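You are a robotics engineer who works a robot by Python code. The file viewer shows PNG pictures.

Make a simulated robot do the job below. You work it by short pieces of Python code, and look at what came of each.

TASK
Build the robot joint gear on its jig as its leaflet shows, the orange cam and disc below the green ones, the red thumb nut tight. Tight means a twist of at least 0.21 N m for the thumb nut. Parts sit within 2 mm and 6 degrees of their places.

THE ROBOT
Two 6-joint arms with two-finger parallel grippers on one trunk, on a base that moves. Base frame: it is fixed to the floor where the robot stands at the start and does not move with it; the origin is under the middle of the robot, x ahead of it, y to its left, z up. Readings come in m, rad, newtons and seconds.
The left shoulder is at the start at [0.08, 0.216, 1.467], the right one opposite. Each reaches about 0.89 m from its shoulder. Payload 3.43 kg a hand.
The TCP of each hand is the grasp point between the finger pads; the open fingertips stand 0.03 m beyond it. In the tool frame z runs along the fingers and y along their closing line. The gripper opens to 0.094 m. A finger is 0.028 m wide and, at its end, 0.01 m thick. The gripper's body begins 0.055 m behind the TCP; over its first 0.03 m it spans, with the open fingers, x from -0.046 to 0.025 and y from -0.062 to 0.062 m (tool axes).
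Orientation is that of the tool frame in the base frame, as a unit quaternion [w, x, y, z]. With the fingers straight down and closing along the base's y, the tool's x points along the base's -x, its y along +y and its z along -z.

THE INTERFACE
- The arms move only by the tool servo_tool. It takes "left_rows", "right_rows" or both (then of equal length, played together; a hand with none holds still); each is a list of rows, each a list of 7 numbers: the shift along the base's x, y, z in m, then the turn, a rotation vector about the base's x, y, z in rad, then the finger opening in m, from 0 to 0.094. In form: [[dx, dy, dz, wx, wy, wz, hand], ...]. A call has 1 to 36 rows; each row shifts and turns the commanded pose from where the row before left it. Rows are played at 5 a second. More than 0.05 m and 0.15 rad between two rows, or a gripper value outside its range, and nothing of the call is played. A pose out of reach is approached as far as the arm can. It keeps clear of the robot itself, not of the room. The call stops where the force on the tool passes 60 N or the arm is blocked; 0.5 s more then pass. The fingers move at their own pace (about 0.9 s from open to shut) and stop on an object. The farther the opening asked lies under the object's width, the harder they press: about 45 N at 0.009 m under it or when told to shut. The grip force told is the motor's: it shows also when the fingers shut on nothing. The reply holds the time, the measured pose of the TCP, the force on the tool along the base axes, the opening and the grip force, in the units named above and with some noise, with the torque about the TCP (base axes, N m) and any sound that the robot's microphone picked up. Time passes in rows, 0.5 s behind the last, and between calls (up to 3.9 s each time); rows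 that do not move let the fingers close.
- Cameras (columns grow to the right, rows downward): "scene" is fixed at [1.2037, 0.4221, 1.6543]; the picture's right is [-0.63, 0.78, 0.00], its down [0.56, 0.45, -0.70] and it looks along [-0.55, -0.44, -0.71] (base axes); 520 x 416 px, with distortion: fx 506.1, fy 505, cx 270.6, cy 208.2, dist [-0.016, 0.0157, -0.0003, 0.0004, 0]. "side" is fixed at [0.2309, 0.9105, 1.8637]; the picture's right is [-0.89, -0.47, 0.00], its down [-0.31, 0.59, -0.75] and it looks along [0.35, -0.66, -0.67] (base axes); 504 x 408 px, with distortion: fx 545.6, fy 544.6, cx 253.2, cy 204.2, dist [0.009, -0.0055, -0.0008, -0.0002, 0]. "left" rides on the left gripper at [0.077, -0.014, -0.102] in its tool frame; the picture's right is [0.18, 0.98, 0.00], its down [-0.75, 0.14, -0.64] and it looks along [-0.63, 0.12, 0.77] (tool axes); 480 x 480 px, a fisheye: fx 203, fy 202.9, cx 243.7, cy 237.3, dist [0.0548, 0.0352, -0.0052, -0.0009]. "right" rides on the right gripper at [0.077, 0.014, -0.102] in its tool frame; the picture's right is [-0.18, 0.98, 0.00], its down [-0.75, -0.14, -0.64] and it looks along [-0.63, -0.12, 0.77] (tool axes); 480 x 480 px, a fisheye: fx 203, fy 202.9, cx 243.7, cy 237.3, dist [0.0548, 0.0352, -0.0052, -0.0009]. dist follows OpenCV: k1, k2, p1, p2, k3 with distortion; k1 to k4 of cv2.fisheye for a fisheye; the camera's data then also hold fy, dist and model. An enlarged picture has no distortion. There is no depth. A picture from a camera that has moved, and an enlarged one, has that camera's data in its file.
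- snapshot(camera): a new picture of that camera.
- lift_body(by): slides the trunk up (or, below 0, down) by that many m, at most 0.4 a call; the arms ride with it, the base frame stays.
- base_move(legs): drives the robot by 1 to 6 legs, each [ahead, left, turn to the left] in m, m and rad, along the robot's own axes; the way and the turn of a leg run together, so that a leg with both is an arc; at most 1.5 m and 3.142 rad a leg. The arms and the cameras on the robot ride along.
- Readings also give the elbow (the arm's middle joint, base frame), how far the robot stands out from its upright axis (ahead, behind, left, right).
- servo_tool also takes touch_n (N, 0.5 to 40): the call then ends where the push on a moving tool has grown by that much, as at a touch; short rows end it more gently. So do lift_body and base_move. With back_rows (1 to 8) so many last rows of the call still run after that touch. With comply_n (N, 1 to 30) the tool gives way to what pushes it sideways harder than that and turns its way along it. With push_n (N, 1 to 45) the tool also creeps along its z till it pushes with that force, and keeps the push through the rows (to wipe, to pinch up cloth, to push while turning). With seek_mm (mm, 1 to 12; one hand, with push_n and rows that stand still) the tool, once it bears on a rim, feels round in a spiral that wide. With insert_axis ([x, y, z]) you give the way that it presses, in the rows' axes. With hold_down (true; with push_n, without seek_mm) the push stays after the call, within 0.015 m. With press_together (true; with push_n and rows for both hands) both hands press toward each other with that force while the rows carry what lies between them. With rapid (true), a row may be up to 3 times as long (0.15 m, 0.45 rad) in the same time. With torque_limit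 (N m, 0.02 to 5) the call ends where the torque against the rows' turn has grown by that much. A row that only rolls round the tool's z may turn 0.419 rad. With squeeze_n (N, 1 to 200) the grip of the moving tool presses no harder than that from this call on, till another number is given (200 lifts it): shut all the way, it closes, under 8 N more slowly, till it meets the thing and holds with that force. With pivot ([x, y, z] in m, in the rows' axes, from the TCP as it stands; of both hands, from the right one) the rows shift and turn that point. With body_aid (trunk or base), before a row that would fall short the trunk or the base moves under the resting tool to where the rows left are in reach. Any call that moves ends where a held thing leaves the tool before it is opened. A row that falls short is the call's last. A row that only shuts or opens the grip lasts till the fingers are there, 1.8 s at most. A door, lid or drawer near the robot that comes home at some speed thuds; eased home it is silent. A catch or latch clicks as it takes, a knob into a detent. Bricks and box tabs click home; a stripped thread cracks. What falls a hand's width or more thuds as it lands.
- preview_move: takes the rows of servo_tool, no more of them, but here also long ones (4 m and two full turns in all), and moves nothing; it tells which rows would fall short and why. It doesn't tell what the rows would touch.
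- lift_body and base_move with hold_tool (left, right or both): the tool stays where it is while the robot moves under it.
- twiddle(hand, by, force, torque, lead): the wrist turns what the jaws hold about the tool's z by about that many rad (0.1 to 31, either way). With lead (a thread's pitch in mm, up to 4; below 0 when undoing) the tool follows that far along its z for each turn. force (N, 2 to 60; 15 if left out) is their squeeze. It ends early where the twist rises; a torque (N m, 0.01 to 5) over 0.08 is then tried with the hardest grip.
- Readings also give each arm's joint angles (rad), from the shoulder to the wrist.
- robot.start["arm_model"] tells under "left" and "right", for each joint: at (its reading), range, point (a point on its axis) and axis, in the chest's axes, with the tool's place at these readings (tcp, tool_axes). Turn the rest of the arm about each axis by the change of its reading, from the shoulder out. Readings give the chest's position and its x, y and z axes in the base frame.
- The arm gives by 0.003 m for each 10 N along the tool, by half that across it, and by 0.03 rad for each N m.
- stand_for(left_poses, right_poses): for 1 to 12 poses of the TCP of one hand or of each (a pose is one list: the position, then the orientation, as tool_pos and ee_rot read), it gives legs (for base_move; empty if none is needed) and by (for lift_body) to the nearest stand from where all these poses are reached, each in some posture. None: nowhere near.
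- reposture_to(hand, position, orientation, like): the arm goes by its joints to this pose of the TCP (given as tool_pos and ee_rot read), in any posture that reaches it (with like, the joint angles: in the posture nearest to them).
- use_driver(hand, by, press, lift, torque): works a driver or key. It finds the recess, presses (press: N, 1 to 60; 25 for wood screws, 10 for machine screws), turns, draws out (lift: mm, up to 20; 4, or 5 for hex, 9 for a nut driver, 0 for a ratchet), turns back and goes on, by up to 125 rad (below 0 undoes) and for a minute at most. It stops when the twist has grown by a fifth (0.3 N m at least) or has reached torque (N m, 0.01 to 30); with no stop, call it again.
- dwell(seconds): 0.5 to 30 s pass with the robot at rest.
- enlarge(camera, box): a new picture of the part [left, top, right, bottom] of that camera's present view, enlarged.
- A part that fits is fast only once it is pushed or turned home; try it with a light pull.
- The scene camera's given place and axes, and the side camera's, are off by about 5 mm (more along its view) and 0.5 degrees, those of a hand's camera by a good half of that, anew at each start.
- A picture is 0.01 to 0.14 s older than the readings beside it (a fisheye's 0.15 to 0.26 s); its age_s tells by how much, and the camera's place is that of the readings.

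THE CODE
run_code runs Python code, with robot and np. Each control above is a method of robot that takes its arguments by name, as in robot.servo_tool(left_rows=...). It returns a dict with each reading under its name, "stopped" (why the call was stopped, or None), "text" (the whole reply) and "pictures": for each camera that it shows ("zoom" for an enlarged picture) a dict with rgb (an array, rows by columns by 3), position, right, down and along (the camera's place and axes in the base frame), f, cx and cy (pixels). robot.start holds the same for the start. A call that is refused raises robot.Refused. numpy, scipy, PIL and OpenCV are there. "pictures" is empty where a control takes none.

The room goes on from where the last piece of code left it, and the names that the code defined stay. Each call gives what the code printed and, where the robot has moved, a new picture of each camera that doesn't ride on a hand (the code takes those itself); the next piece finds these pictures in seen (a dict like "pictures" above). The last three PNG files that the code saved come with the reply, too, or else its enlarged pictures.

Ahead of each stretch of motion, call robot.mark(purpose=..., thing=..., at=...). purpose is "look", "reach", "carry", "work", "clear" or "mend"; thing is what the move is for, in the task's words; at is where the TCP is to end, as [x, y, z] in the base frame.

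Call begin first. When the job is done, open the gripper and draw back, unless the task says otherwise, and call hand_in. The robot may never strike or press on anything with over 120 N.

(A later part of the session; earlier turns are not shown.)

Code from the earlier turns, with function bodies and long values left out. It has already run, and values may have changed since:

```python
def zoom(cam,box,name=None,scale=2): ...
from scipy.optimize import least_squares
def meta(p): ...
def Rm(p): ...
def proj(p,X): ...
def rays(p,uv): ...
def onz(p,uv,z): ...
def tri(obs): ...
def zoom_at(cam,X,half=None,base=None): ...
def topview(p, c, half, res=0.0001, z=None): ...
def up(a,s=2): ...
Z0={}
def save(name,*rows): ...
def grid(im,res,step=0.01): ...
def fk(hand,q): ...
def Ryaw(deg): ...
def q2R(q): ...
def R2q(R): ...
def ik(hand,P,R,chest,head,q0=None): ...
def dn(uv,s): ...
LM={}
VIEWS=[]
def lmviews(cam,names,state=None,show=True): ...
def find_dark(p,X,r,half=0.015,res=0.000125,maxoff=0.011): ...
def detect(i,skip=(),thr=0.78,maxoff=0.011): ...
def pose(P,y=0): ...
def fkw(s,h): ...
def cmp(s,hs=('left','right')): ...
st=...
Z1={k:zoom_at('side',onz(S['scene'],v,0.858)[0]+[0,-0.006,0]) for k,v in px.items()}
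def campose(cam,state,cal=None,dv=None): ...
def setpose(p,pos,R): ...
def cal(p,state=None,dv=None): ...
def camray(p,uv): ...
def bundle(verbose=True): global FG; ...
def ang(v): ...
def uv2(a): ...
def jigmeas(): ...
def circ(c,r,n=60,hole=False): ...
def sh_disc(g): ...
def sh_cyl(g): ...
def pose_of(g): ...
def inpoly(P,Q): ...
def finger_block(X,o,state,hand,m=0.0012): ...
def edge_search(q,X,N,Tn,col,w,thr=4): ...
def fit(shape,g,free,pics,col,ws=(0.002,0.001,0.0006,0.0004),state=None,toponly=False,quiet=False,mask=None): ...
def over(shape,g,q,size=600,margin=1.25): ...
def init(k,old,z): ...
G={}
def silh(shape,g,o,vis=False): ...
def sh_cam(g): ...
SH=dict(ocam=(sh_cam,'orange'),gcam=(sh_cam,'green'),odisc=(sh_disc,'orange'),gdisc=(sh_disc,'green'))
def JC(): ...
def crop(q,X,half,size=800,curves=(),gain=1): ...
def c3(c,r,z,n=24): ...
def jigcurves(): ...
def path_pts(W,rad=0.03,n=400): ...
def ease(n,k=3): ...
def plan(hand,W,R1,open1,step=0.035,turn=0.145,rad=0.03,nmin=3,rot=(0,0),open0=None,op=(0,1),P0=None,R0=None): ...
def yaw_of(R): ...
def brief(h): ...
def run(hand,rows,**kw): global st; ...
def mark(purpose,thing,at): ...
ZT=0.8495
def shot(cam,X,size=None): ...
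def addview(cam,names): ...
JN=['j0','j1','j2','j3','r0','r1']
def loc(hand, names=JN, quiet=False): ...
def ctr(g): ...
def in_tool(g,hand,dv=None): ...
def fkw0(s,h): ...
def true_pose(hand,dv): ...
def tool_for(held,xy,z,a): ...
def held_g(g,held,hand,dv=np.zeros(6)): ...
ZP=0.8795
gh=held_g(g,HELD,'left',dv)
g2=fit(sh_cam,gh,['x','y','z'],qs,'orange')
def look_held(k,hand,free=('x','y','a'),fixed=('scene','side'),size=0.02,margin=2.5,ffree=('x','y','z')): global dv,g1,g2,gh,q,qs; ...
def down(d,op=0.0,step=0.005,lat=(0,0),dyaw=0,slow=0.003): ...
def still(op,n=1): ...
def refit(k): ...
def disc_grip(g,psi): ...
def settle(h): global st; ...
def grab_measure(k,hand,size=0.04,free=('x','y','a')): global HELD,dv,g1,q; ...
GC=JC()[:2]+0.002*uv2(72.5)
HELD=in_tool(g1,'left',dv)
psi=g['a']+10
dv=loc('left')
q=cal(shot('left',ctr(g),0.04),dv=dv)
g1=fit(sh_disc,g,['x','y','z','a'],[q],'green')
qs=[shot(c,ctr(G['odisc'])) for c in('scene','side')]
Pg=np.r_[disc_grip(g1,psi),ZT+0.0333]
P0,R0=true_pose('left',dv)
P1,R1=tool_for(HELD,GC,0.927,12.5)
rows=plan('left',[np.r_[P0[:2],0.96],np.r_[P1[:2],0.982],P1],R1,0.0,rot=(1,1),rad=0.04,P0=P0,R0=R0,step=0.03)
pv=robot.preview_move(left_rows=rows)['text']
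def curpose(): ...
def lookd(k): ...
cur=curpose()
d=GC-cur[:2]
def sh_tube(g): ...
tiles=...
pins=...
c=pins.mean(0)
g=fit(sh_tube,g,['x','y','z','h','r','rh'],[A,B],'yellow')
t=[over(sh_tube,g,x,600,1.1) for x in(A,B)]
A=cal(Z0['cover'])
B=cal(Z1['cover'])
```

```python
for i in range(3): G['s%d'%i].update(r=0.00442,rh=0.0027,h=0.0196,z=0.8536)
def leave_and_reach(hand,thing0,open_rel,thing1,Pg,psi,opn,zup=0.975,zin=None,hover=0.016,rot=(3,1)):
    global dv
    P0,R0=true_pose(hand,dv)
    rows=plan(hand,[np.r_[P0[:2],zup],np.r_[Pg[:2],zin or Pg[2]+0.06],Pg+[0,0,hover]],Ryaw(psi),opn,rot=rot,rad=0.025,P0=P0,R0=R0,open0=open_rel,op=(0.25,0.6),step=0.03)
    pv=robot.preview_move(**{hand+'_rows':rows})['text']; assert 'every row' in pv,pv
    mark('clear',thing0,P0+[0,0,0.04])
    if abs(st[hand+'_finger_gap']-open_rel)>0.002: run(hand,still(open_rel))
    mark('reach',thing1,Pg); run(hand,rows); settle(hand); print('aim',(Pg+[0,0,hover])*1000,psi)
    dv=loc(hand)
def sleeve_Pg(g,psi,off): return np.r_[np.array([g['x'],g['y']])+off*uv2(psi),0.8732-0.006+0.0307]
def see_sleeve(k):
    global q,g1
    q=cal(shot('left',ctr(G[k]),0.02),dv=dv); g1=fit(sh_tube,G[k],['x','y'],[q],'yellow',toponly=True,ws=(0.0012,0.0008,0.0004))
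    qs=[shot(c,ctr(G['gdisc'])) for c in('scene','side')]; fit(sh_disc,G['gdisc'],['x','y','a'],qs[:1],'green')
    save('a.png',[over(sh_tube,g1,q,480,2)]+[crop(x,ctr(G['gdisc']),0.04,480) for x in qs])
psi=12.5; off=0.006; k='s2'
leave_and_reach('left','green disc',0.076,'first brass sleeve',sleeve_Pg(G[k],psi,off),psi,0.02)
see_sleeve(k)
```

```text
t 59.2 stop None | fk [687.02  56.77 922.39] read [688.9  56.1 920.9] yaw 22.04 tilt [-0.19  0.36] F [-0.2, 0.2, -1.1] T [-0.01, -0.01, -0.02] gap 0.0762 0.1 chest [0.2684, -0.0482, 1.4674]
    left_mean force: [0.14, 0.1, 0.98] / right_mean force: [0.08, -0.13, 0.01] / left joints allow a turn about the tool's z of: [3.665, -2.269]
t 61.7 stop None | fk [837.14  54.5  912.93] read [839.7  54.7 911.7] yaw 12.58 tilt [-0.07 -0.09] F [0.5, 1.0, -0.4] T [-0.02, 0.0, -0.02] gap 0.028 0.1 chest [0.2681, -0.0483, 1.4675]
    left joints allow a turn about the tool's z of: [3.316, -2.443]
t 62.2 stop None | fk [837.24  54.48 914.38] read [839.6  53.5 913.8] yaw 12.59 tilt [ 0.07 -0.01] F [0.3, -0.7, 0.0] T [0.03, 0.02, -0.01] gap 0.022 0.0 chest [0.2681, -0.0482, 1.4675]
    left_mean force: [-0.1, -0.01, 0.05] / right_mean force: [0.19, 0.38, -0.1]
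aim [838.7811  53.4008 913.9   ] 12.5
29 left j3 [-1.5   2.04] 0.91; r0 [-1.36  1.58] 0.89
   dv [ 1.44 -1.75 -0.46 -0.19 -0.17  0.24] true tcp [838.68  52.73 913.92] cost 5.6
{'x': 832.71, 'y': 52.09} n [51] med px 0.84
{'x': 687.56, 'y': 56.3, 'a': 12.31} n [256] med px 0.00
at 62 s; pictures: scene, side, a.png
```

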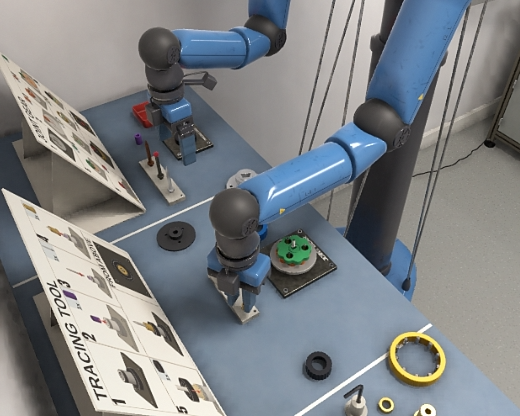

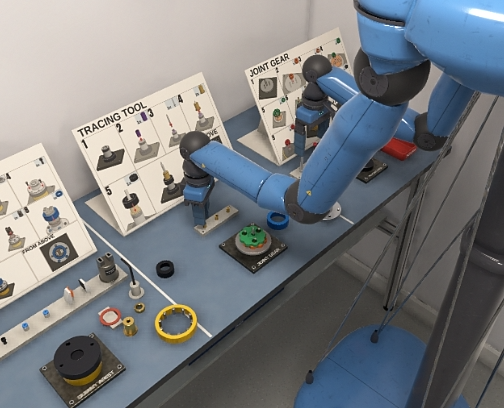

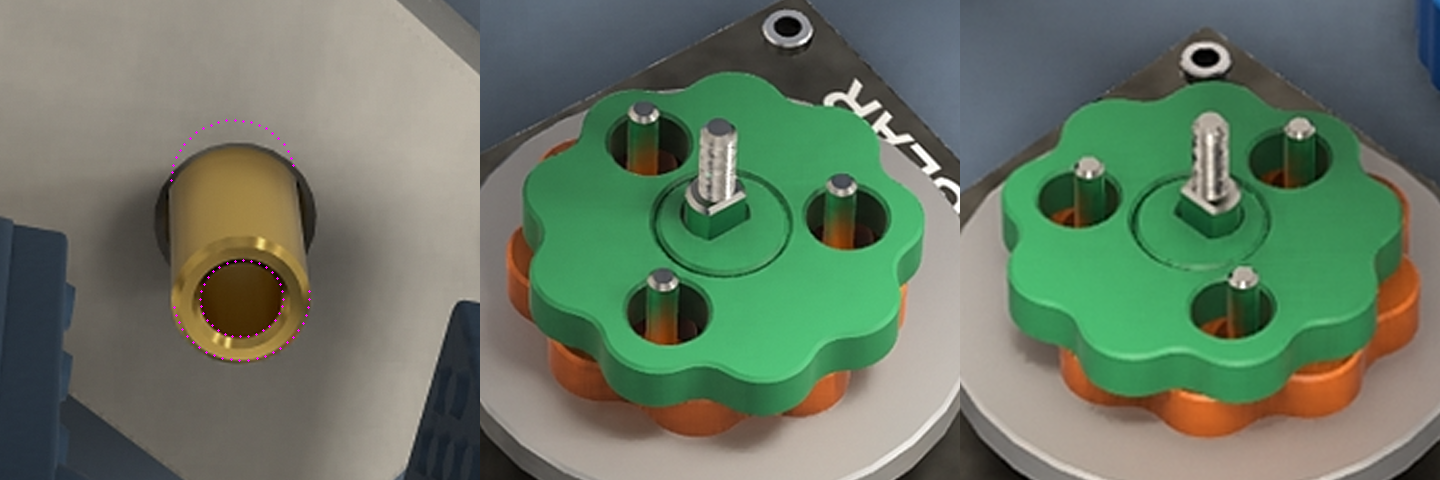

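```python
def loc(hand,names=JN,quiet=False):
    base=robot.snapshot(camera=hand)['pictures'][hand]; base['cam']=hand; b=cal(base,st)
    v=dict(cam=hand,base=base,state=st,z={},obs={})
    for n in names:
        if np.linalg.norm(proj(b,LM[n])[0]-[243,237])>228 or finger_block(LM[n][None],b['position'],st,hand,0.002)[0]: continue
        v['z'][n]=shot(hand,LM[n],0.01)
    VIEWS.append(v); detect(len(VIEWS)-1,maxoff=0.0045,thr=0.76)
    ns=list(v['obs'])
    if not ns: print('   no landmark'); return np.r_[(np.array(st[hand+'_tool_pos'])-fkw(st,hand)[0])*0.5,0,0,0]
    d=np.array([camray(v['z'][n],v['obs'][n]) for n in ns]); L=np.array([LM[n] for n in ns])
    m=np.r_[(np.array(st[hand+'_tool_pos'])-fkw(st,hand)[0])*0.45,0,0,0]
    def res(x):
        o,R=campose(hand,st,dv=x); return np.r_[np.cross((L-o)@R,d).ravel()/0.0001,(x-m)/np.r_[[0.0009]*3,[0.0008]*3]]
    s=least_squares(res,np.zeros(6),x_scale=0.001,loss='soft_l1',f_scale=2); v['dv']=s.x
    print('   dv',(s.x*1000).round(2),'true tcp',((fkw(st,hand)[0]+s.x[:3])*1000).round(2),'cost %.1f'%s.cost); return s.x
def PIN(a): return JC()[:2]+0.021*uv2(a)
def look_sleeve(k,pa,size=480):
    global dv,gh,q,qs,g1,g2
    dv=loc('left'); gh=held_g(G[k],HELD,'left',dv); q=cal(shot('left',ctr(gh),0.02),dv=dv); qs=[shot(c,ctr(gh)) for c in('scene','side')]
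    print('pred',(np.array([gh['x'],gh['y'],gh['z']])*1000).round(2),'target',PIN(pa)*1000)
    g1=fit(sh_tube,gh,['x','y','z','tx','ty'],[q]+qs,'yellow',ws=(0.001,0.0006,0.0004))
    save('a.png',[over(sh_tube,g1,x,size,2.0) for x in[q]+qs])
def pick_sleeve(k,psi,off,pa,psi1,name,zc=0.968):
    global dv,HELD,q,g1
    G[k]=g1; P0,R0=true_pose('left',dv); Pg=sleeve_Pg(g1,psi,off)
    run('left',plan('left',[Pg],Ryaw(psi),st['left_finger_gap'],step=0.006,P0=P0,R0=R0)+still(0.0),squeeze_n=20); print('aim',Pg*1000)
    dv=loc('left'); q=cal(shot('left',ctr(G[k]),0.02),dv=dv); g1=fit(sh_tube,G[k],['x','y'],[q],'yellow',toponly=True,ws=(0.0012,0.0008,0.0004)); HELD=in_tool(g1,'left',dv)
    assert 0.006<st['left_finger_gap']<0.0095
    P0,R0=true_pose('left',dv); P1,R1=tool_for(HELD,PIN(pa),0.910,psi1-psi)
    rows=plan('left',[np.r_[P0[:2],zc-0.005],np.r_[P1[:2],zc+0.004],P1],R1,0.0,rot=(2,1),rad=0.03,P0=P0,R0=R0,step=0.024)
    pv=robot.preview_move(left_rows=rows)['text']; assert 'every row' in pv,pv
    mark('carry',name,np.r_[P1[:2],ZP+0.0515])
    run('left',rows); print('aim',P1*1000,yaw_of(R1)); settle('left'); look_sleeve(k,pa)
pa=12.5
pick_sleeve(k,psi,off,pa,12.5,'first brass sleeve')
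fit(sh_tube,g1,['x','y','z','tx','ty','h'],[q]+qs,'yellow',ws=(0.001,0.0006,0.0004))
```

```text
t 64.5 stop None | fk [837.36  55.03 897.76] read [839.7  53.2 897.2] yaw 12.65 tilt [0.01 0.  ] F [0.3, 0.2, 0.6] T [-0.03, 0.0, 0.0] gap 0.008 16.6 chest [0.2682, -0.0481, 1.4675]
    left joints allow a turn about the tool's z of: [3.316, -2.443]
aim [838.5659  53.393  897.9   ]
30 left j3 [-1.33  2.18] 0.90; r0 [-1.07  1.74] 0.89
   dv [ 1.25 -1.95 -0.47 -0.03 -0.02 -0.15] true tcp [838.6   53.07 897.29] cost 0.8
{'x': 832.81, 'y': 52.12} n [1] med px 0.00
   in tool [ 5.87  0.34 43.69] rel yaw -12.64
t 67.1 stop None | fk [713.54  61.87 954.08] read [711.9  60.9 952.1] yaw 12.59 tilt [ 0.05 -0.01] F [-0.3, 0.9, 0.5] T [0.01, -0.01, -0.02] gap 0.0078 33.7 chest [0.2709, -0.0481, 1.4671]
    left joints allow a turn about the tool's z of: [3.316, -2.443]
aim [712.7415  59.5918 953.6937] 12.637431931296735
t 67.6 stop None | fk [713.05  61.89 953.43] read [712.   61.  952.1] yaw 12.59 tilt [-0.05  0.02] F [0.0, 1.0, -0.9] T [0.0, 0.0, 0.02] gap 0.0078 34.1 chest [0.2706, -0.0481, 1.467]
    left_mean force: [0.06, 0.0, 0.02] / right_mean force: [0.47, -0.08, -0.22]
31 left j0 [1.54 1.58] 0.84; j1 [1.46 1.7 ] 0.89; j2 [1.52 1.56] 0.89; r0 [1.3  1.73] 0.92
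   dv [-1.53 -1.6   0.18 -0.23 -0.1  -0.1 ] true tcp [711.53  60.28 953.62] cost 2.1
pred [705.69  59.35 909.93] target [706.9448  58.6438]
{'x': 705.54, 'y': 58.66, 'z': 909.56, 'tx': -2.6, 'ty': -1.86} n [17, 0, 5] med px 0.17
{'x': 705.42, 'y': 58.51, 'z': 909.14, 'tx': -6.8, 'ty': 5.19, 'h': 15.69} n [16, 0, 4] med px 0.16
at 68 s; pictures: scene, side, a.png
```

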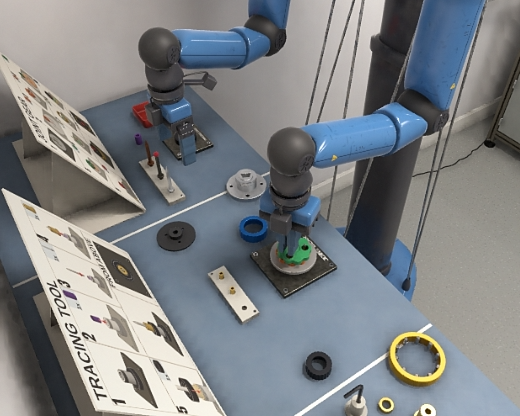

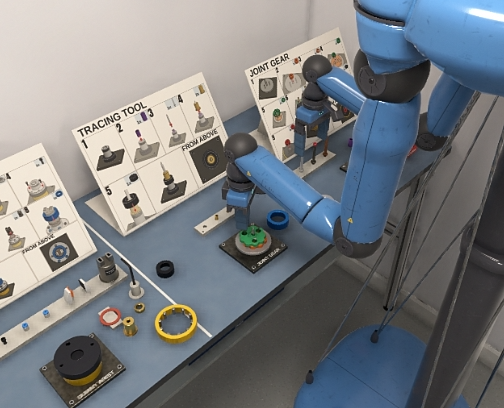

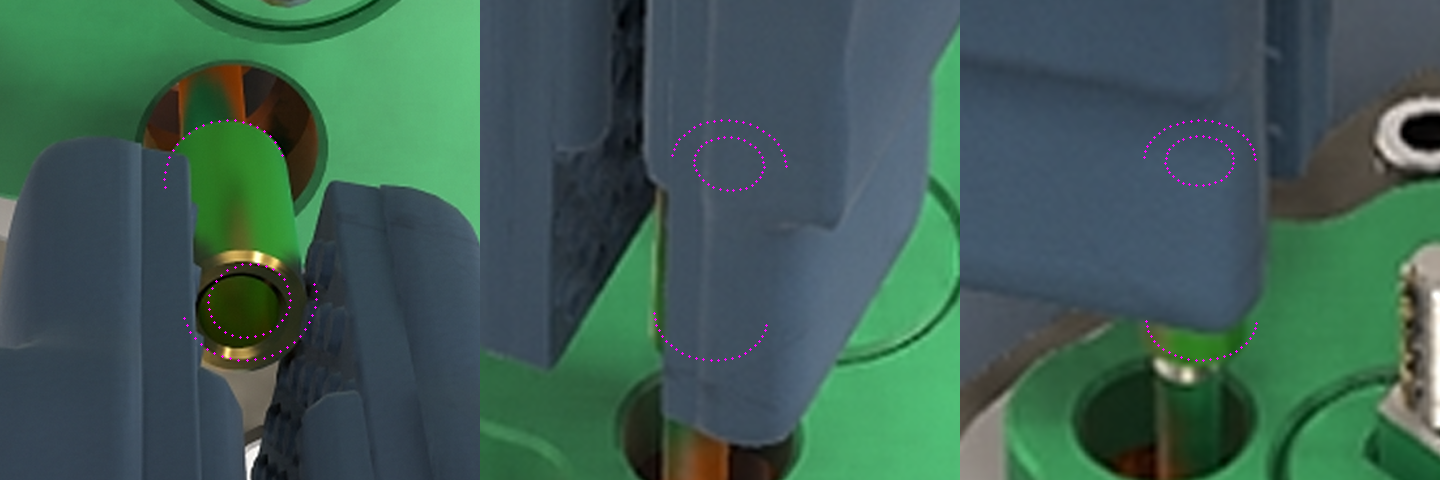

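```python
def sleeve_fit(k,pa,size=480):
    global g1,gh
    gh=held_g(G[k],HELD,'left',dv)
    g1=fit(sh_tube,gh,['x','y'],[q],None,ws=(0.0007,0.0004,0.0003))
    print('pred',(np.array([gh['x'],gh['y'],gh['z']])*1000).round(2),'target',(PIN(pa)*1000).round(2),'err',((PIN(pa)-[g1['x'],g1['y']])*1000).round(2))
    t=[]
    for x in [q]+qs:
        X,_,_,ok,_=silh(sh_tube,g1,x['position'],True)
        t.append(crop(x,ctr(g1)-[0,0,0.004],0.014,size,[X[ok],c3(PIN(pa),0.0025,0.9053,16)]))
    save('a.png',t)
def look_sleeve(k,pa,size=420):
    global dv,gh,q,qs
    dv=loc('left'); gh=held_g(G[k],HELD,'left',dv); q=cal(shot('left',ctr(gh),0.02),dv=dv); qs=[shot(c,ctr(gh)) for c in('scene','side')]
    sleeve_fit(k,pa,size)
HELD[0][1]=0.00008
sleeve_fit(k,pa,600)
```

```text
{'x': 705.56, 'y': 59.06} n [25] med px 1.59
pred [705.75  59.09 909.93] target [706.94  58.64] err [ 1.39 -0.41]
at 68 s; pictures: a.png
```

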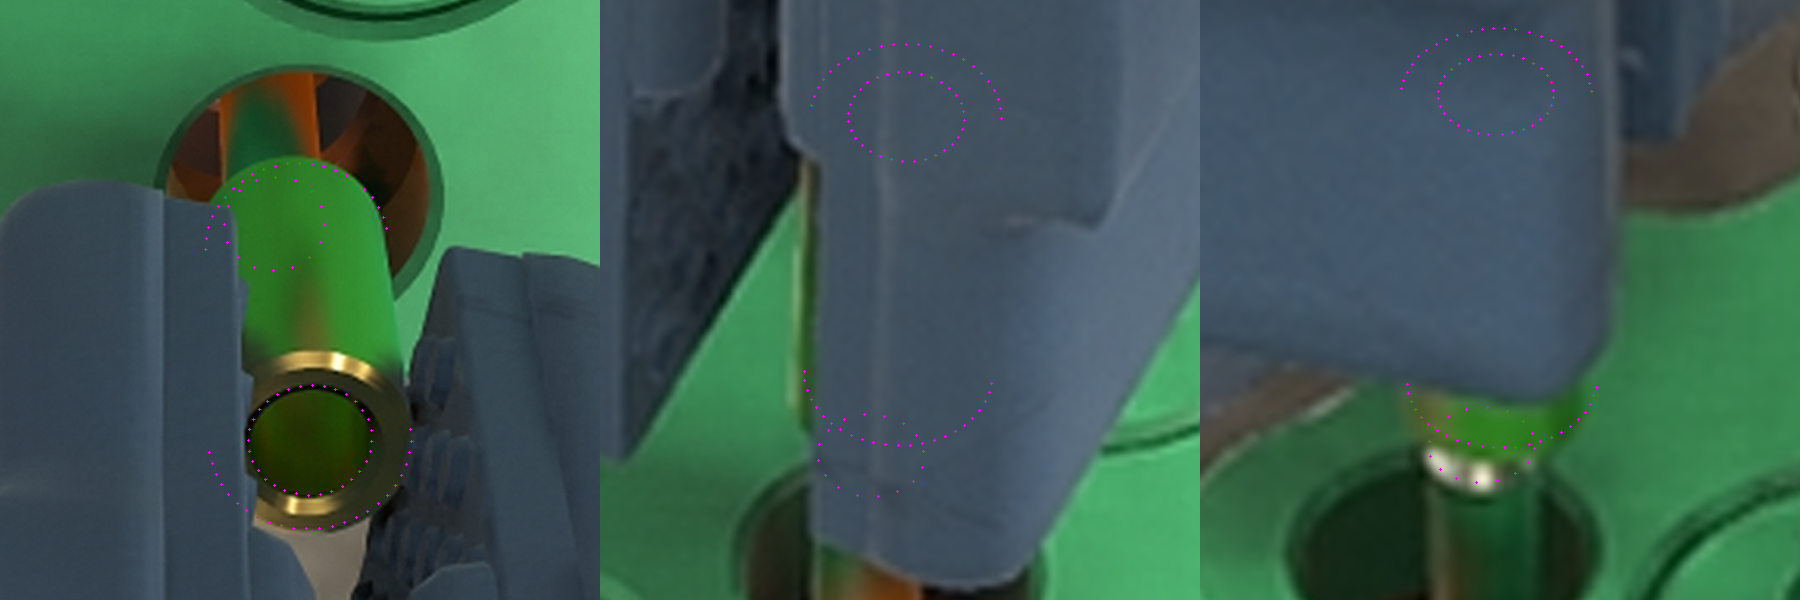

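```python
for i in range(3): G['s%d'%i].update(h=0.0204,z=0.8528)
HELD[0][2]+=0.0008
sleeve_fit(k,pa)
def insert_sleeve(k,pa):
    for it in range(2):
        d=PIN(pa)-[g1['x'],g1['y']]
        if np.linalg.norm(d)<0.0005: break
        run('left',[[float(d[0]*0.9),float(d[1]*0.9),float(min(0,0.908-g1['z'])),0,0,0,0.0]]); settle('left'); look_sleeve(k,pa)
    d=PIN(pa)-[g1['x'],g1['y']]; assert np.linalg.norm(d)<0.0008
    z=true_pose('left',dv)[0][2]; zt=ZP+0.02+0.0307+0.0012
    run('left',[[float(d[0]*0.8),float(d[1]*0.8),-0.001,0,0,0,0.0]]+down(z-zt-0.001,step=0.003,slow=0),touch_n=5); settle('left'); look_sleeve(k,pa); print('aim z',zt*1000)
insert_sleeve(k,pa)
```

```text
{'x': 705.66, 'y': 58.85} n [30] med px 0.35
pred [705.75  59.09 909.13] target [706.94  58.64] err [ 1.28 -0.2 ]
t 68.1 stop None | fk [713.77  62.   951.61] read [714.1  61.8 952. ] yaw 12.65 tilt [-0.21  0.06] F [-1.4, 0.1, -0.2] T [0.0, -0.04, -0.02] gap 0.0078 33.9 chest [0.2704, -0.0481, 1.467]
    left joints allow a turn about the tool's z of: [3.316, -2.443]
t 68.6 stop None | fk [714.06  61.93 952.34] read [714.2  61.8 952.2] yaw 12.65 tilt [-0.1   0.03] F [-0.1, 0.0, -1.2] T [-0.01, -0.01, -0.02] gap 0.0078 34.0 chest [0.2704, -0.0481, 1.4671]
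    left_mean force: [0.42, -0.13, -0.02] / right_mean force: [0.11, -0.28, -0.44]
32 left j0 [0.55 1.69] 0.84; j1 [0.69 1.9 ] 0.88; j2 [0.51 1.94] 0.89; r0 [0.63 1.91] 0.92
   dv [-0.57 -1.82 -0.13 -0.32 -0.23 -0.65] true tcp [713.49  60.11 952.21] cost 3.2
{'x': 707.62, 'y': 58.91} n [27] med px 1.14
pred [707.67  58.91 907.73] target [706.94  58.64] err [-0.68 -0.27]
t 69.1 stop None | fk [714.36  60.89 952.2 ] read [713.3  60.9 950.7] yaw 12.59 tilt [0.01 0.  ] F [0.0, -0.1, -0.5] T [-0.05, -0.01, 0.0] gap 0.0078 34.1 chest [0.2706, -0.0481, 1.467]
    left joints allow a turn about the tool's z of: [3.316, -2.443]
t 69.6 stop None | fk [714.36  60.89 952.2 ] read [713.3  61.  950.7] yaw 12.59 tilt [0.01 0.  ] F [-0.3, 0.2, 0.5] T [-0.04, -0.02, 0.0] gap 0.0078 33.9 chest [0.2706, -0.0481, 1.467]
    left_mean force: [-0.05, -0.11, -0.15] / right_mean force: [0.08, -0.4, 0.05]
33 left j0 [1.71 1.42] 0.84; j1 [1.87 1.5 ] 0.88; j2 [1.76 1.63] 0.88; r0 [1.96 1.35] 0.92
   dv [-1.74 -1.46 -0.28 -0.15  0.02 -0.03] true tcp [712.62  59.43 951.92] cost 2.7
{'x': 706.79, 'y': 58.02} n [32] med px 0.27
pred [706.88  58.22 907.43] target [706.94  58.64] err [0.16 0.62]
t 71.5 stop None | fk [713.67  61.66 931.57] read [714.4  61.4 931.2] yaw 12.63 tilt [-0.13 -0.07] F [-0.5, 0.2, 0.2] T [0.01, 0.0, 0.0] gap 0.0078 33.8 chest [0.2705, -0.0482, 1.467]
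    left joints allow a turn about the tool's z of: [3.316, -2.443]
t 72.0 stop None | fk [713.65  61.7  931.59] read [714.4  61.5 931.2] yaw 12.62 tilt [-0.13 -0.07] F [0.0, -0.5, 0.3] T [-0.03, 0.03, -0.03] gap 0.0078 33.4 chest [0.2705, -0.0481, 1.467]
    left_mean force: [-0.68, -0.43, -0.46] / right_mean force: [0.26, -0.08, 0.1]
34 left j0 [0.74 1.45] 0.85; j1 [0.69 1.62] 0.89; j2 [0.69 1.43] 0.88; r0 [0.53 1.66] 0.93
   dv [-0.72 -1.52  0.17 -0.16 -0.09 -0.36] true tcp [712.93  60.18 931.76] cost 2.3
{'x': 707.31, 'y': 59.0} n [18] med px 1.32
pred [707.09  58.92 887.28] target [706.94  58.64] err [-0.37 -0.36]
aim z 931.3999999999999
at 72 s; pictures: scene, side, a.png
```

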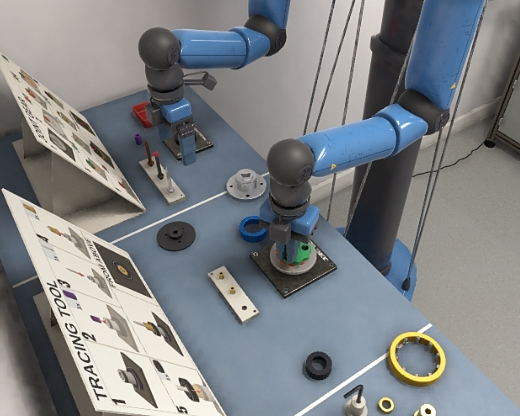

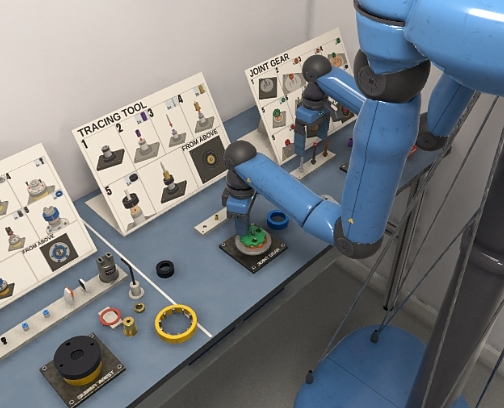

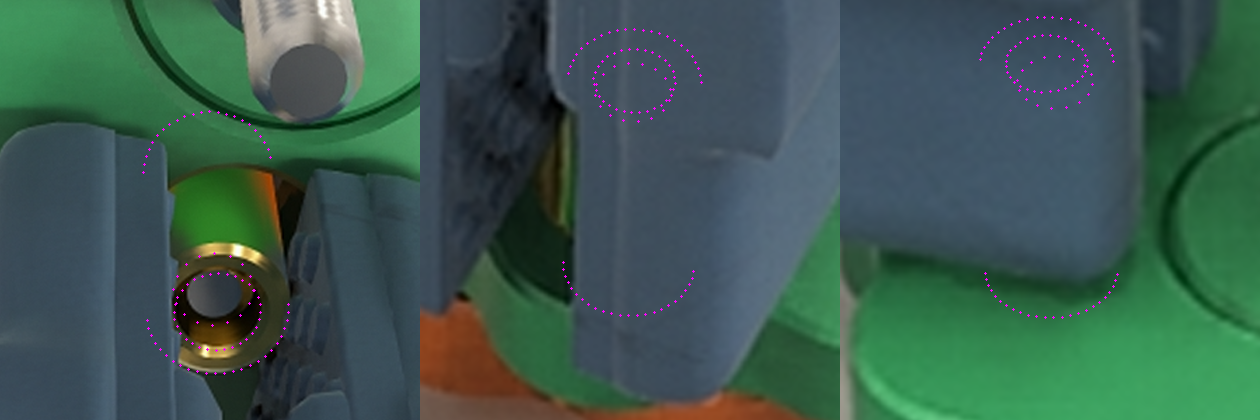

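```python
def release_sleeve(k,pa,name):
    global dv
    mark('clear',name,true_pose('left',dv)[0]+[0,0,0.04]); run('left',still(0.017)); settle('left'); dv=loc('left')
    g=dict(G[k],x=PIN(pa)[0],y=PIN(pa)[1],z=ZP,tx=0,ty=0); G[k]=g
    q=cal(shot('left',ctr(g),0.02),dv=dv); qs=[shot(c,ctr(g)) for c in('scene','side')]
    save('a.png',[crop(x,ctr(g)+[0,0,0.01],0.014,420,[c3(PIN(pa),0.0044,ZP+0.02)]) for x in[q]+qs])
release_sleeve(k,pa,'first brass sleeve')
```

```text
t 72.8 stop None | fk [714.5   61.85 931.56] read [714.6  61.4 930.9] yaw 12.65 tilt [-0.1   0.03] F [0.1, 0.1, 0.4] T [0.01, -0.03, 0.0] gap 0.0169 0.1 chest [0.2706, -0.0481, 1.467]
    left_mean force: [-0.41, 0.28, 0.09] / right_mean force: [0.07, 0.21, 0.04] / left joints allow a turn about the tool's z of: [3.316, -2.443]
t 73.3 stop None | fk [714.4   61.85 931.56] read [714.6  61.4 930.9] yaw 12.65 tilt [-0.1   0.03] F [-0.6, -0.8, 0.9] T [0.04, 0.01, 0.0] gap 0.0169 0.1 chest [0.2705, -0.0481, 1.467]
    left_mean force: [0.07, -0.23, -0.02] / right_mean force: [-0.05, 0.09, 0.27]
35 left j0 [1.35 1.73] 0.85; j1 [1.39 1.95] 0.88; j2 [1.28 1.92] 0.88; r0 [1.23 2.  ] 0.92
   dv [-1.34 -1.86  0.01 -0.38 -0.29 -0.57] true tcp [713.07  60.   931.57] cost 4.0
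at 73 s; pictures: scene, side, a.png
```

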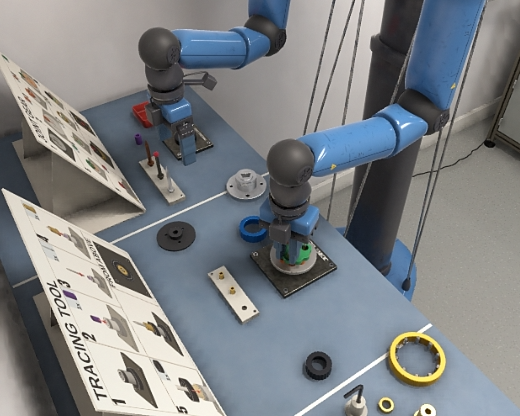

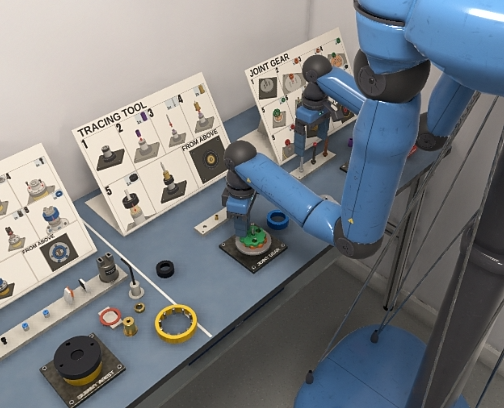

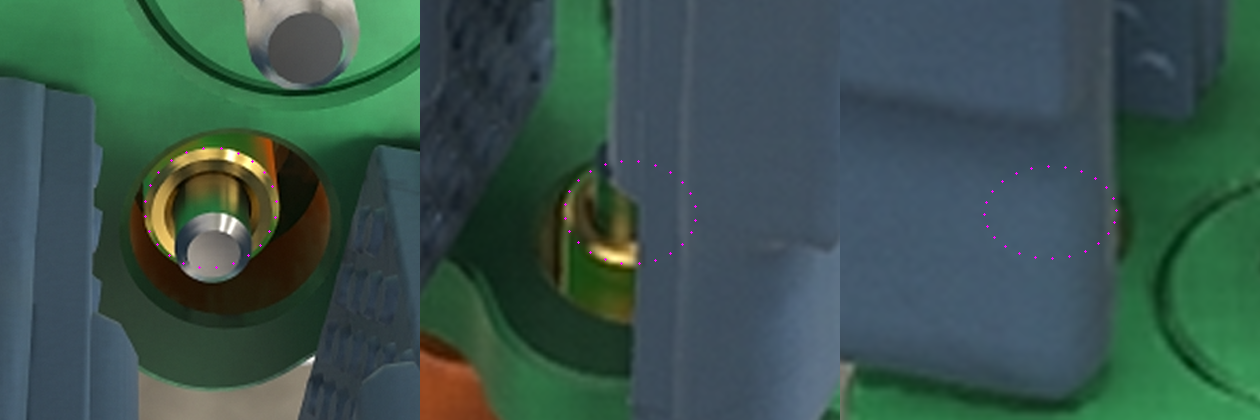

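```python
psi=-17.5; off=0.0; k='s1'; pa=132.5
leave_and_reach('left','first brass sleeve',0.017,'second brass sleeve',sleeve_Pg(G[k],psi,off),psi,0.017,zup=0.972,rot=(2,1))
see_sleeve(k)
assert np.hypot(g1['x']-G[k]['x'],g1['y']-G[k]['y'])<0.001
pick_sleeve(k,psi,off,pa,-47.5,'second brass sleeve',zc=0.978)
```

```text
t 75.6 stop None | fk [820.42  12.36 913.44] read [819.   11.6 912.7] yaw -17.62 tilt [ 0.09 -0.14] F [0.3, -0.5, -0.4] T [0.04, 0.01, -0.01] gap 0.0169 0.1 chest [0.2705, -0.0481, 1.4671]
    left joints allow a turn about the tool's z of: [2.967, -2.967]
t 76.1 stop None | fk [819.56  12.72 912.55] read [818.9  11.9 912.2] yaw -17.62 tilt [ 0.03 -0.13] F [-0.1, 0.6, -0.6] T [0.01, -0.01, -0.03] gap 0.0169 0.0 chest [0.2705, -0.048, 1.4671]
    left_mean force: [0.05, -0.14, -0.3] / right_mean force: [-0.2, 0.13, 0.31]
aim [820.2709  11.8738 913.9   ] -17.5
36 left j1 [0.26 1.3 ] 0.85; j3 [0.23 1.14] 0.86; r0 [0.1  1.28] 0.92; r1 [0.12 1.11] 0.90
   dv [-0.23 -1.2   0.21 -0.04  0.    0.26] true tcp [819.33  11.52 912.75] cost 0.6
{'x': 819.97, 'y': 12.05} n [40] med px 0.95
{'x': 687.56, 'y': 56.31, 'a': 12.32} n [284] med px 0.00
t 78.2 stop None | fk [822.11  13.72 898.46] read [822.1  13.7 898.7] yaw -17.50 tilt [ 0.1  -0.13] F [-0.8, -0.8, 0.6] T [0.01, 0.03, 0.02] gap 0.0082 21.3 chest [0.2703, -0.049, 1.4671]
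    left joints allow a turn about the tool's z of: [2.967, -2.967]
aim [819.9691  12.0489 897.9   ]
37 left j1 [1.42 0.84] 0.86; j3 [1.17 0.77] 0.86; r0 [1.37 0.91] 0.91; r1 [1.18 0.93] 0.90
   dv [-1.3  -0.91  0.08  0.1   0.16 -0.88] true tcp [820.81  12.81 898.54] cost 2.8
numpy/_core/fromnumeric.py:3860: RuntimeWarning: Mean of empty slice.
  return _methods._mean(a, axis=axis, dtype=dtype,
numpy/_core/_methods.py:144: RuntimeWarning: invalid value encountered in scalar divide
  ret = ret.dtype.type(ret / rcount)
{'x': 819.97, 'y': 12.05} n [0] med px nan
   in tool [ 0.67 -0.9  45.74] rel yaw 17.55
t 81.1 stop None | fk [674.75  69.55 957.86] read [674.   69.6 956.6] yaw -47.41 tilt [0.04 0.16] F [1.1, -0.3, 0.2] T [-0.03, 0.0, 0.03] gap 0.0082 20.8 chest [0.2708, -0.0488, 1.4671]
    left joints allow a turn about the tool's z of: [2.443, -3.491]
aim [673.3635  69.8187 955.7394] -47.547698531143276
t 81.6 stop None | fk [674.34  69.98 956.87] read [675.1  70.5 956.7] yaw -47.35 tilt [-0.01  0.18] F [-0.1, -0.5, -0.1] T [0.01, -0.04, 0.0] gap 0.0082 20.7 chest [0.2707, -0.0488, 1.467]
    left_mean force: [0.08, -0.02, -0.32] / right_mean force: [0.24, 0.5, 0.29]
38 left j0 [ 1.49 -0.02] 0.88; j2 [1.42 0.05] 0.85; j3 [1.29 0.15] 0.89
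   dv [-1.45 -0.06  0.07  0.08 -0.18 -0.47] true tcp [672.89  69.92 956.95] cost 2.4
{'x': 672.15, 'y': 70.03} n [9] med px 0.08
pred [671.78  69.95 911.21] target [672.26  69.58] err [ 0.11 -0.44]
at 82 s; pictures: scene, side, a.png
```

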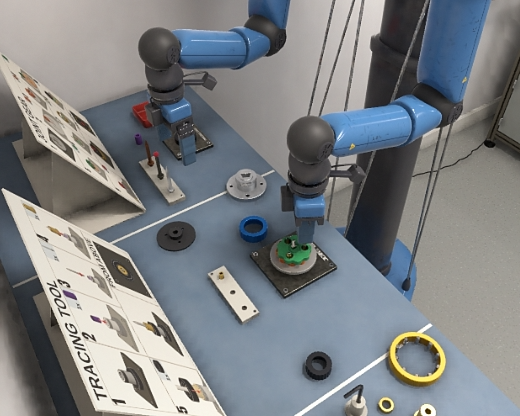

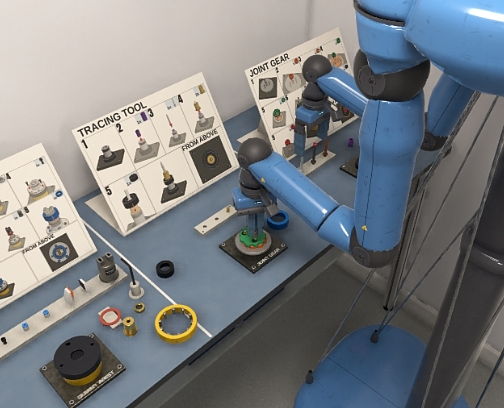

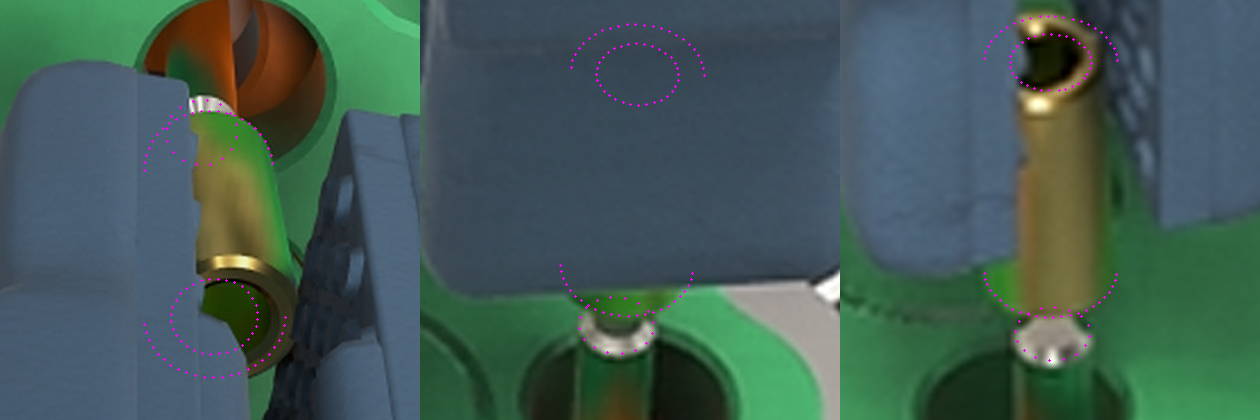

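```python
HELD[0][1]=0.00008
sleeve_fit(k,pa,520)
gt=fit(sh_tube,g1,['x','y','tx','ty'],[q],None,ws=(0.0005,0.0003))
```

```text
{'x': 672.12, 'y': 70.03} n [9] med px 0.11
pred [672.5   70.62 911.21] target [672.26  69.58] err [ 0.13 -0.45]
{'x': 672.36, 'y': 69.9, 'tx': -4.79, 'ty': -2.84} n [6] med px 0.05
at 82 s; pictures: a.png
```

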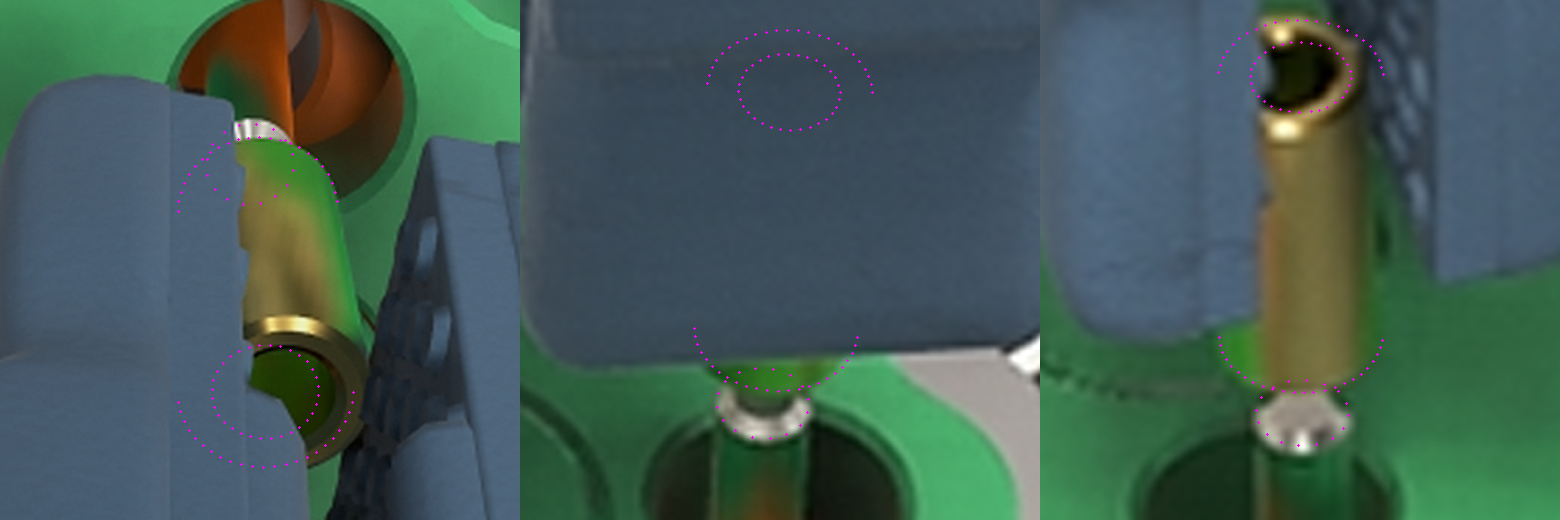

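```python
d=PIN(pa)-[g1['x'],g1['y']]; d2=np.array([g1['x']-gh['x'],g1['y']-gh['y']])
z=true_pose('left',dv)[0][2]; zt=ZP+0.02+0.0307+0.0012
rows=[[float(d[0]*0.7),float(d[1]*0.7),-0.002,0,0,0,0.0]]+down(z-zt-0.002,step=0.003,slow=0)
for i in(3,4,5): rows[i][0]+=float(d2[0]*0.25); rows[i][1]+=float(d2[1]*0.25)
run('left',rows,touch_n=5); print('aim z',zt*1000)
if st['stopped'] is None and abs(st['left_contact_force'][2])<3:
    dv=loc('left'); release_sleeve(k,pa,'second brass sleeve')
else:
    settle('left'); look_sleeve(k,pa)
```

```text
t 83.0 stop stopped in row 4 (left hand): the force on the tool changed by as much as was asked; the commanded pose now lies on the row's line, as far along as the tool got | fk [674.75  69.83 950.3 ] read [675.   70.3 949.6] yaw -47.35 tilt [-0.01  0.18] F [-0.5, 0.0, 0.1] T [0.0, 0.02, 0.01] gap 0.0082 20.1 chest [0.2707, -0.0488, 1.467]
    left joints allow a turn about the tool's z of: [2.443, -3.491] / stopped in row 4 (left hand): the force on the tool changed by as much as was asked; the commanded pose now lies on the row's line, as far along as the tool got
aim z 931.3999999999999
t 83.5 stop None | fk [674.7   69.83 950.33] read [675.   70.3 949.7] yaw -47.35 tilt [-0.01  0.18] F [-0.4, 0.1, -0.1] T [-0.01, -0.03, -0.03] gap 0.0082 20.6 chest [0.2706, -0.0488, 1.467]
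    left_mean force: [-0.01, -0.02, -0.24] / right_mean force: [0.01, -0.04, 0.02]
39 left j0 [1.46 0.05] 0.88; j2 [1.31 0.12] 0.85; j3 [1.38 0.19] 0.89
   dv [-1.37 -0.14 -0.04  0.05  0.01 -0.52] true tcp [673.33  69.69 950.29] cost 1.8
{'x': 672.54, 'y': 69.87} n [10] med px 0.08
pred [672.93  70.38 904.56] target [672.26  69.58] err [-0.28 -0.29]
at 83 s; pictures: scene, side, a.png
```

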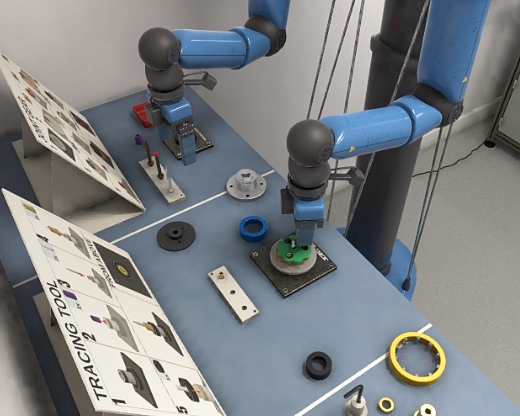

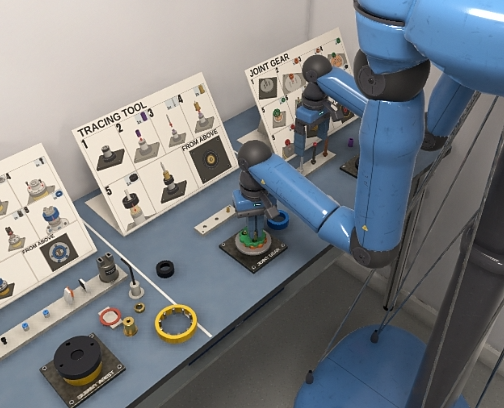

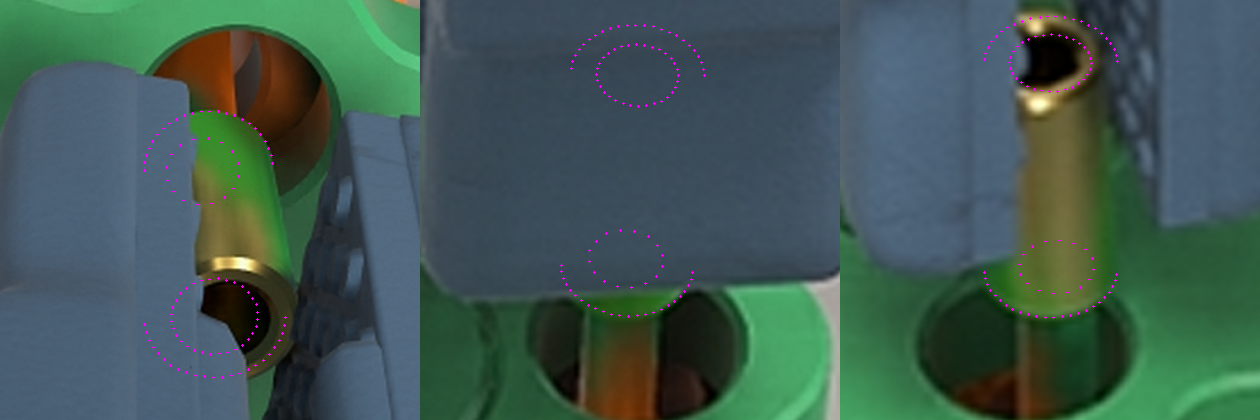

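```python
d=PIN(pa)-[g1['x'],g1['y']]; d2=np.array([g1['x']-gh['x'],g1['y']-gh['y']])
z=true_pose('left',dv)[0][2]
rows=[[float(d[0]),float(d[1]),-0.001,0,0,0,0.0]]+down(z-zt-0.001,step=0.003,slow=0)
for i in(1,2,3): rows[i][0]+=float(d2[0]*0.25); rows[i][1]+=float(d2[1]*0.25)
run('left',rows,touch_n=7); print('aim z',zt*1000)
if st['stopped'] is None and abs(st['left_contact_force'][2])<3:
    dv=loc('left'); release_sleeve(k,pa,'second brass sleeve')
else:
    settle('left'); look_sleeve(k,pa)
```

```text
t 85.2 stop None | fk [673.21  69.85 931.06] read [673.7  69.5 931.9] yaw -47.36 tilt [-0.17  0.23] F [-0.5, 0.2, -0.6] T [0.0, -0.02, 0.03] gap 0.0082 21.2 chest [0.2704, -0.0489, 1.467]
    left joints allow a turn about the tool's z of: [2.443, -3.491]
aim z 931.3999999999999
40 left j0 [0.29 1.64] 0.89; j2 [-0.25  0.46] 0.87; j3 [-1.67  0.94] 0.91
   dv [-0.32 -0.59  2.2   0.11 -0.28 -0.53] true tcp [672.88  69.26 933.26] cost 2.9
t 85.8 stop None | fk [673.58  69.84 930.69] read [673.8  69.5 931.5] yaw -47.36 tilt [-0.12  0.21] F [-0.3, 0.5, 0.2] T [0.0, -0.01, 0.0] gap 0.0169 0.1 chest [0.2706, -0.0488, 1.467]
    left_mean force: [-0.09, -0.14, -0.11] / right_mean force: [-0.07, -0.02, 0.01] / left joints allow a turn about the tool's z of: [2.443, -3.491]
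t 86.3 stop None | fk [674.69  69.52 931.57] read [673.9  69.5 931.6] yaw -47.36 tilt [0.05 0.17] F [0.3, -0.4, -0.7] T [0.02, 0.0, 0.0] gap 0.0169 0.0 chest [0.2705, -0.0488, 1.467]
    left_mean force: [-0.09, -0.05, 0.12] / right_mean force: [0.08, -0.01, 0.24]
41 left j0 [ 1.98 -0.04] 0.87; j2 [1.93 0.27] 0.84
   dv [-1.89 -0.24 -0.42  0.05  0.03 -0.33] true tcp [672.8   69.28 931.15] cost 1.8
at 86 s; pictures: scene, side, a.png
```

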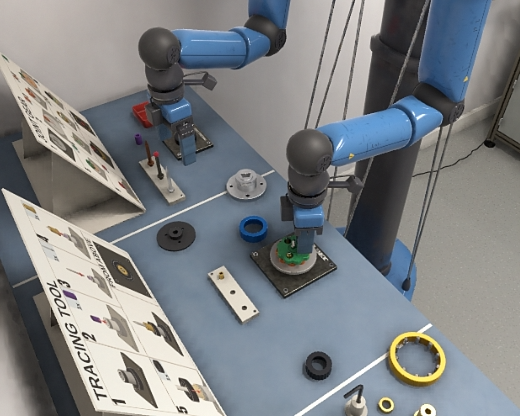

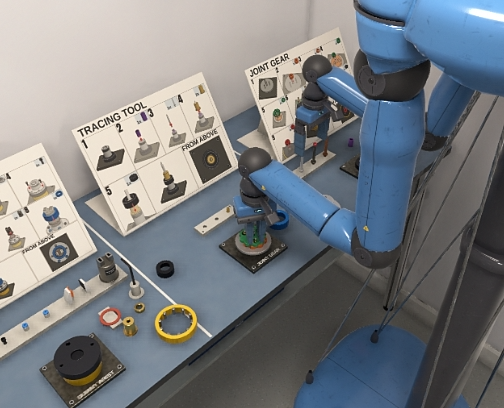

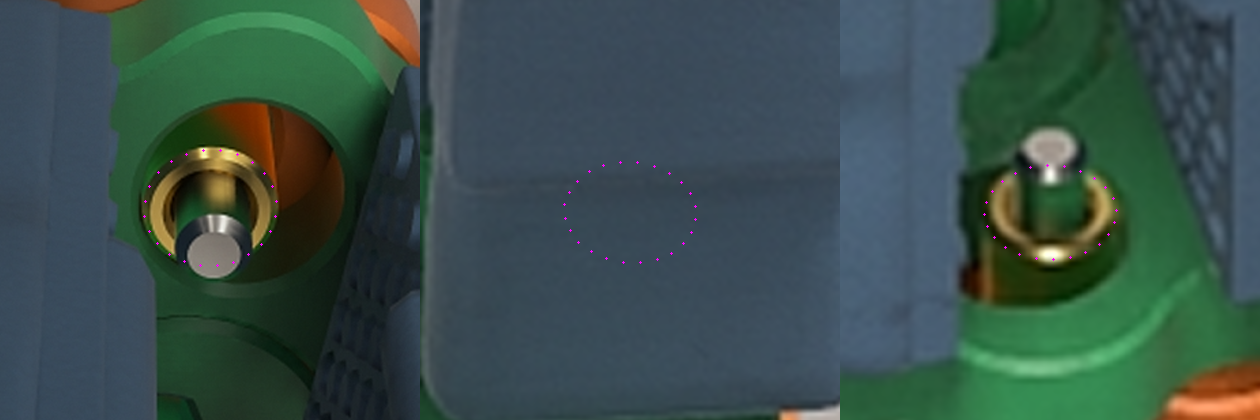

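```python
VIEWS[40]['obs']={}
def pick_sleeve(k,psi,off,pa,psi1,name,zc=0.968):
    global dv,HELD,q,g1
    G[k]=g1; P0,R0=true_pose('left',dv); Pg=sleeve_Pg(g1,psi,off); Pg[:2]=P0[:2]+0.65*(Pg[:2]-P0[:2])
    run('left',plan('left',[Pg],Ryaw(psi),st['left_finger_gap'],step=0.006,P0=P0,R0=R0)+still(0.0),squeeze_n=20); print('aim',sleeve_Pg(g1,psi,off)*1000)
    dv=loc('left'); HELD=in_tool(g1,'left',dv); HELD[0][1]=0.00008
    assert 0.006<st['left_finger_gap']<0.0095
    P0,R0=true_pose('left',dv); P1,R1=tool_for(HELD,PIN(pa),0.910,psi1-psi)
    rows=plan('left',[np.r_[P0[:2],zc-0.005],np.r_[P1[:2],zc+0.004],P1],R1,0.0,rot=(2,1),rad=0.03,P0=P0,R0=R0,step=0.024)
    pv=robot.preview_move(left_rows=rows)['text']; assert 'every row' in pv,pv
    mark('carry',name,np.r_[P1[:2],ZP+0.0515])
    run('left',rows); print('aim',P1*1000,yaw_of(R1)); settle('left'); look_sleeve(k,pa)
psi=-65; off=0.006; k='s0'; pa=252.5
leave_and_reach('left','second brass sleeve',0.017,'third brass sleeve',sleeve_Pg(G[k],psi,off),psi,0.017,zup=0.984,rot=(2,1))
see_sleeve(k)
assert np.hypot(g1['x']-G[k]['x'],g1['y']-G[k]['y'])<0.001
pick_sleeve(k,psi,off,pa,-88,'third brass sleeve',zc=0.974)
```

```text
t 89.0 stop None | fk [812.6  -32.31 914.25] read [811.4 -33.7 913.4] yaw -65.14 tilt [-0.25 -0.32] F [-0.7, -1.3, 0.5] T [-0.02, -0.03, 0.0] gap 0.0169 0.2 chest [0.2705, -0.0488, 1.4671]
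    left joints allow a turn about the tool's z of: [2.269, -3.665]
t 89.5 stop None | fk [812.79 -32.39 913.83] read [811.5 -33.8 913.2] yaw -65.14 tilt [-0.2  -0.34] F [-0.4, 0.0, -0.3] T [-0.01, 0.02, 0.02] gap 0.0169 0.1 chest [0.2705, -0.0488, 1.467]
    left_mean force: [0.35, -0.06, -0.24] / right_mean force: [-0.42, 0.02, 0.26]
aim [810.0971 -33.5149 913.9   ] -65
42 left j1 [1.76 0.46] 0.85; r1 [2.02 0.59] 0.88
   dv [-1.84 -0.51 -0.33 -0.01  0.06  0.2 ] true tcp [810.94 -32.9  913.5 ] cost 1.0
{'x': 807.53, 'y': -28.18} n [41] med px 0.93
{'x': 687.45, 'y': 56.18, 'a': 12.52} n [282] med px 0.24
t 91.7 stop None | fk [812.09 -33.43 898.96] read [810.9 -32.6 898.7] yaw -65.16 tilt [ 0.07 -0.02] F [0.2, -0.4, -0.9] T [0.04, -0.01, -0.01] gap 0.0081 17.7 chest [0.2705, -0.0488, 1.4671]
    left joints allow a turn about the tool's z of: [2.269, -3.665]
aim [810.0646 -33.617  897.9   ]
43 left j1 [1.47 0.38] 0.85; r1 [1.59 0.28] 0.89
   dv [-1.49 -0.3  -0.04 -0.04  0.06  0.44] true tcp [810.6  -33.74 898.93] cost 1.2
   in tool [ 6.37 -0.49 46.12] rel yaw 65.14
t 94.5 stop None | fk [680.47  27.6  956.44] read [678.7  27.2 956.3] yaw -87.88 tilt [-0.05  0.32] F [0.4, 1.4, 0.4] T [-0.01, -0.01, -0.03] gap 0.0081 18.4 chest [0.2707, -0.0489, 1.4671]
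    left joints allow a turn about the tool's z of: [1.745, -4.014]
aim [680.2154  27.7337 956.1288] -88.13649101364412
t 95.0 stop None | fk [680.8   27.54 956.37] read [678.8  27.2 956. ] yaw -87.88 tilt [0.06 0.28] F [-0.6, -0.9, 0.6] T [0.02, 0.0, 0.01] gap 0.0081 17.3 chest [0.2706, -0.0488, 1.467]
    left_mean force: [0.07, 0.03, -0.6] / right_mean force: [0.04, -0.16, -0.18]
44 left j0 [ 1.96 -0.13] 0.87; j2 [1.84 0.22] 0.89; j3 [2.15 0.33] 0.87; r0 [ 2.84 -0.14] 0.92; r1 [2.41 0.39] 0.92
   dv [-2.   -0.28 -0.59  0.59  0.24 -1.57] true tcp [678.8   27.27 955.78] cost 3.9
{'x': 678.81, 'y': 33.73} n [29] med px 0.43
pred [678.69  33.89 909.69] target [680.13  34.07] err [1.32 0.34]
at 95 s; pictures: scene, side, a.png
```

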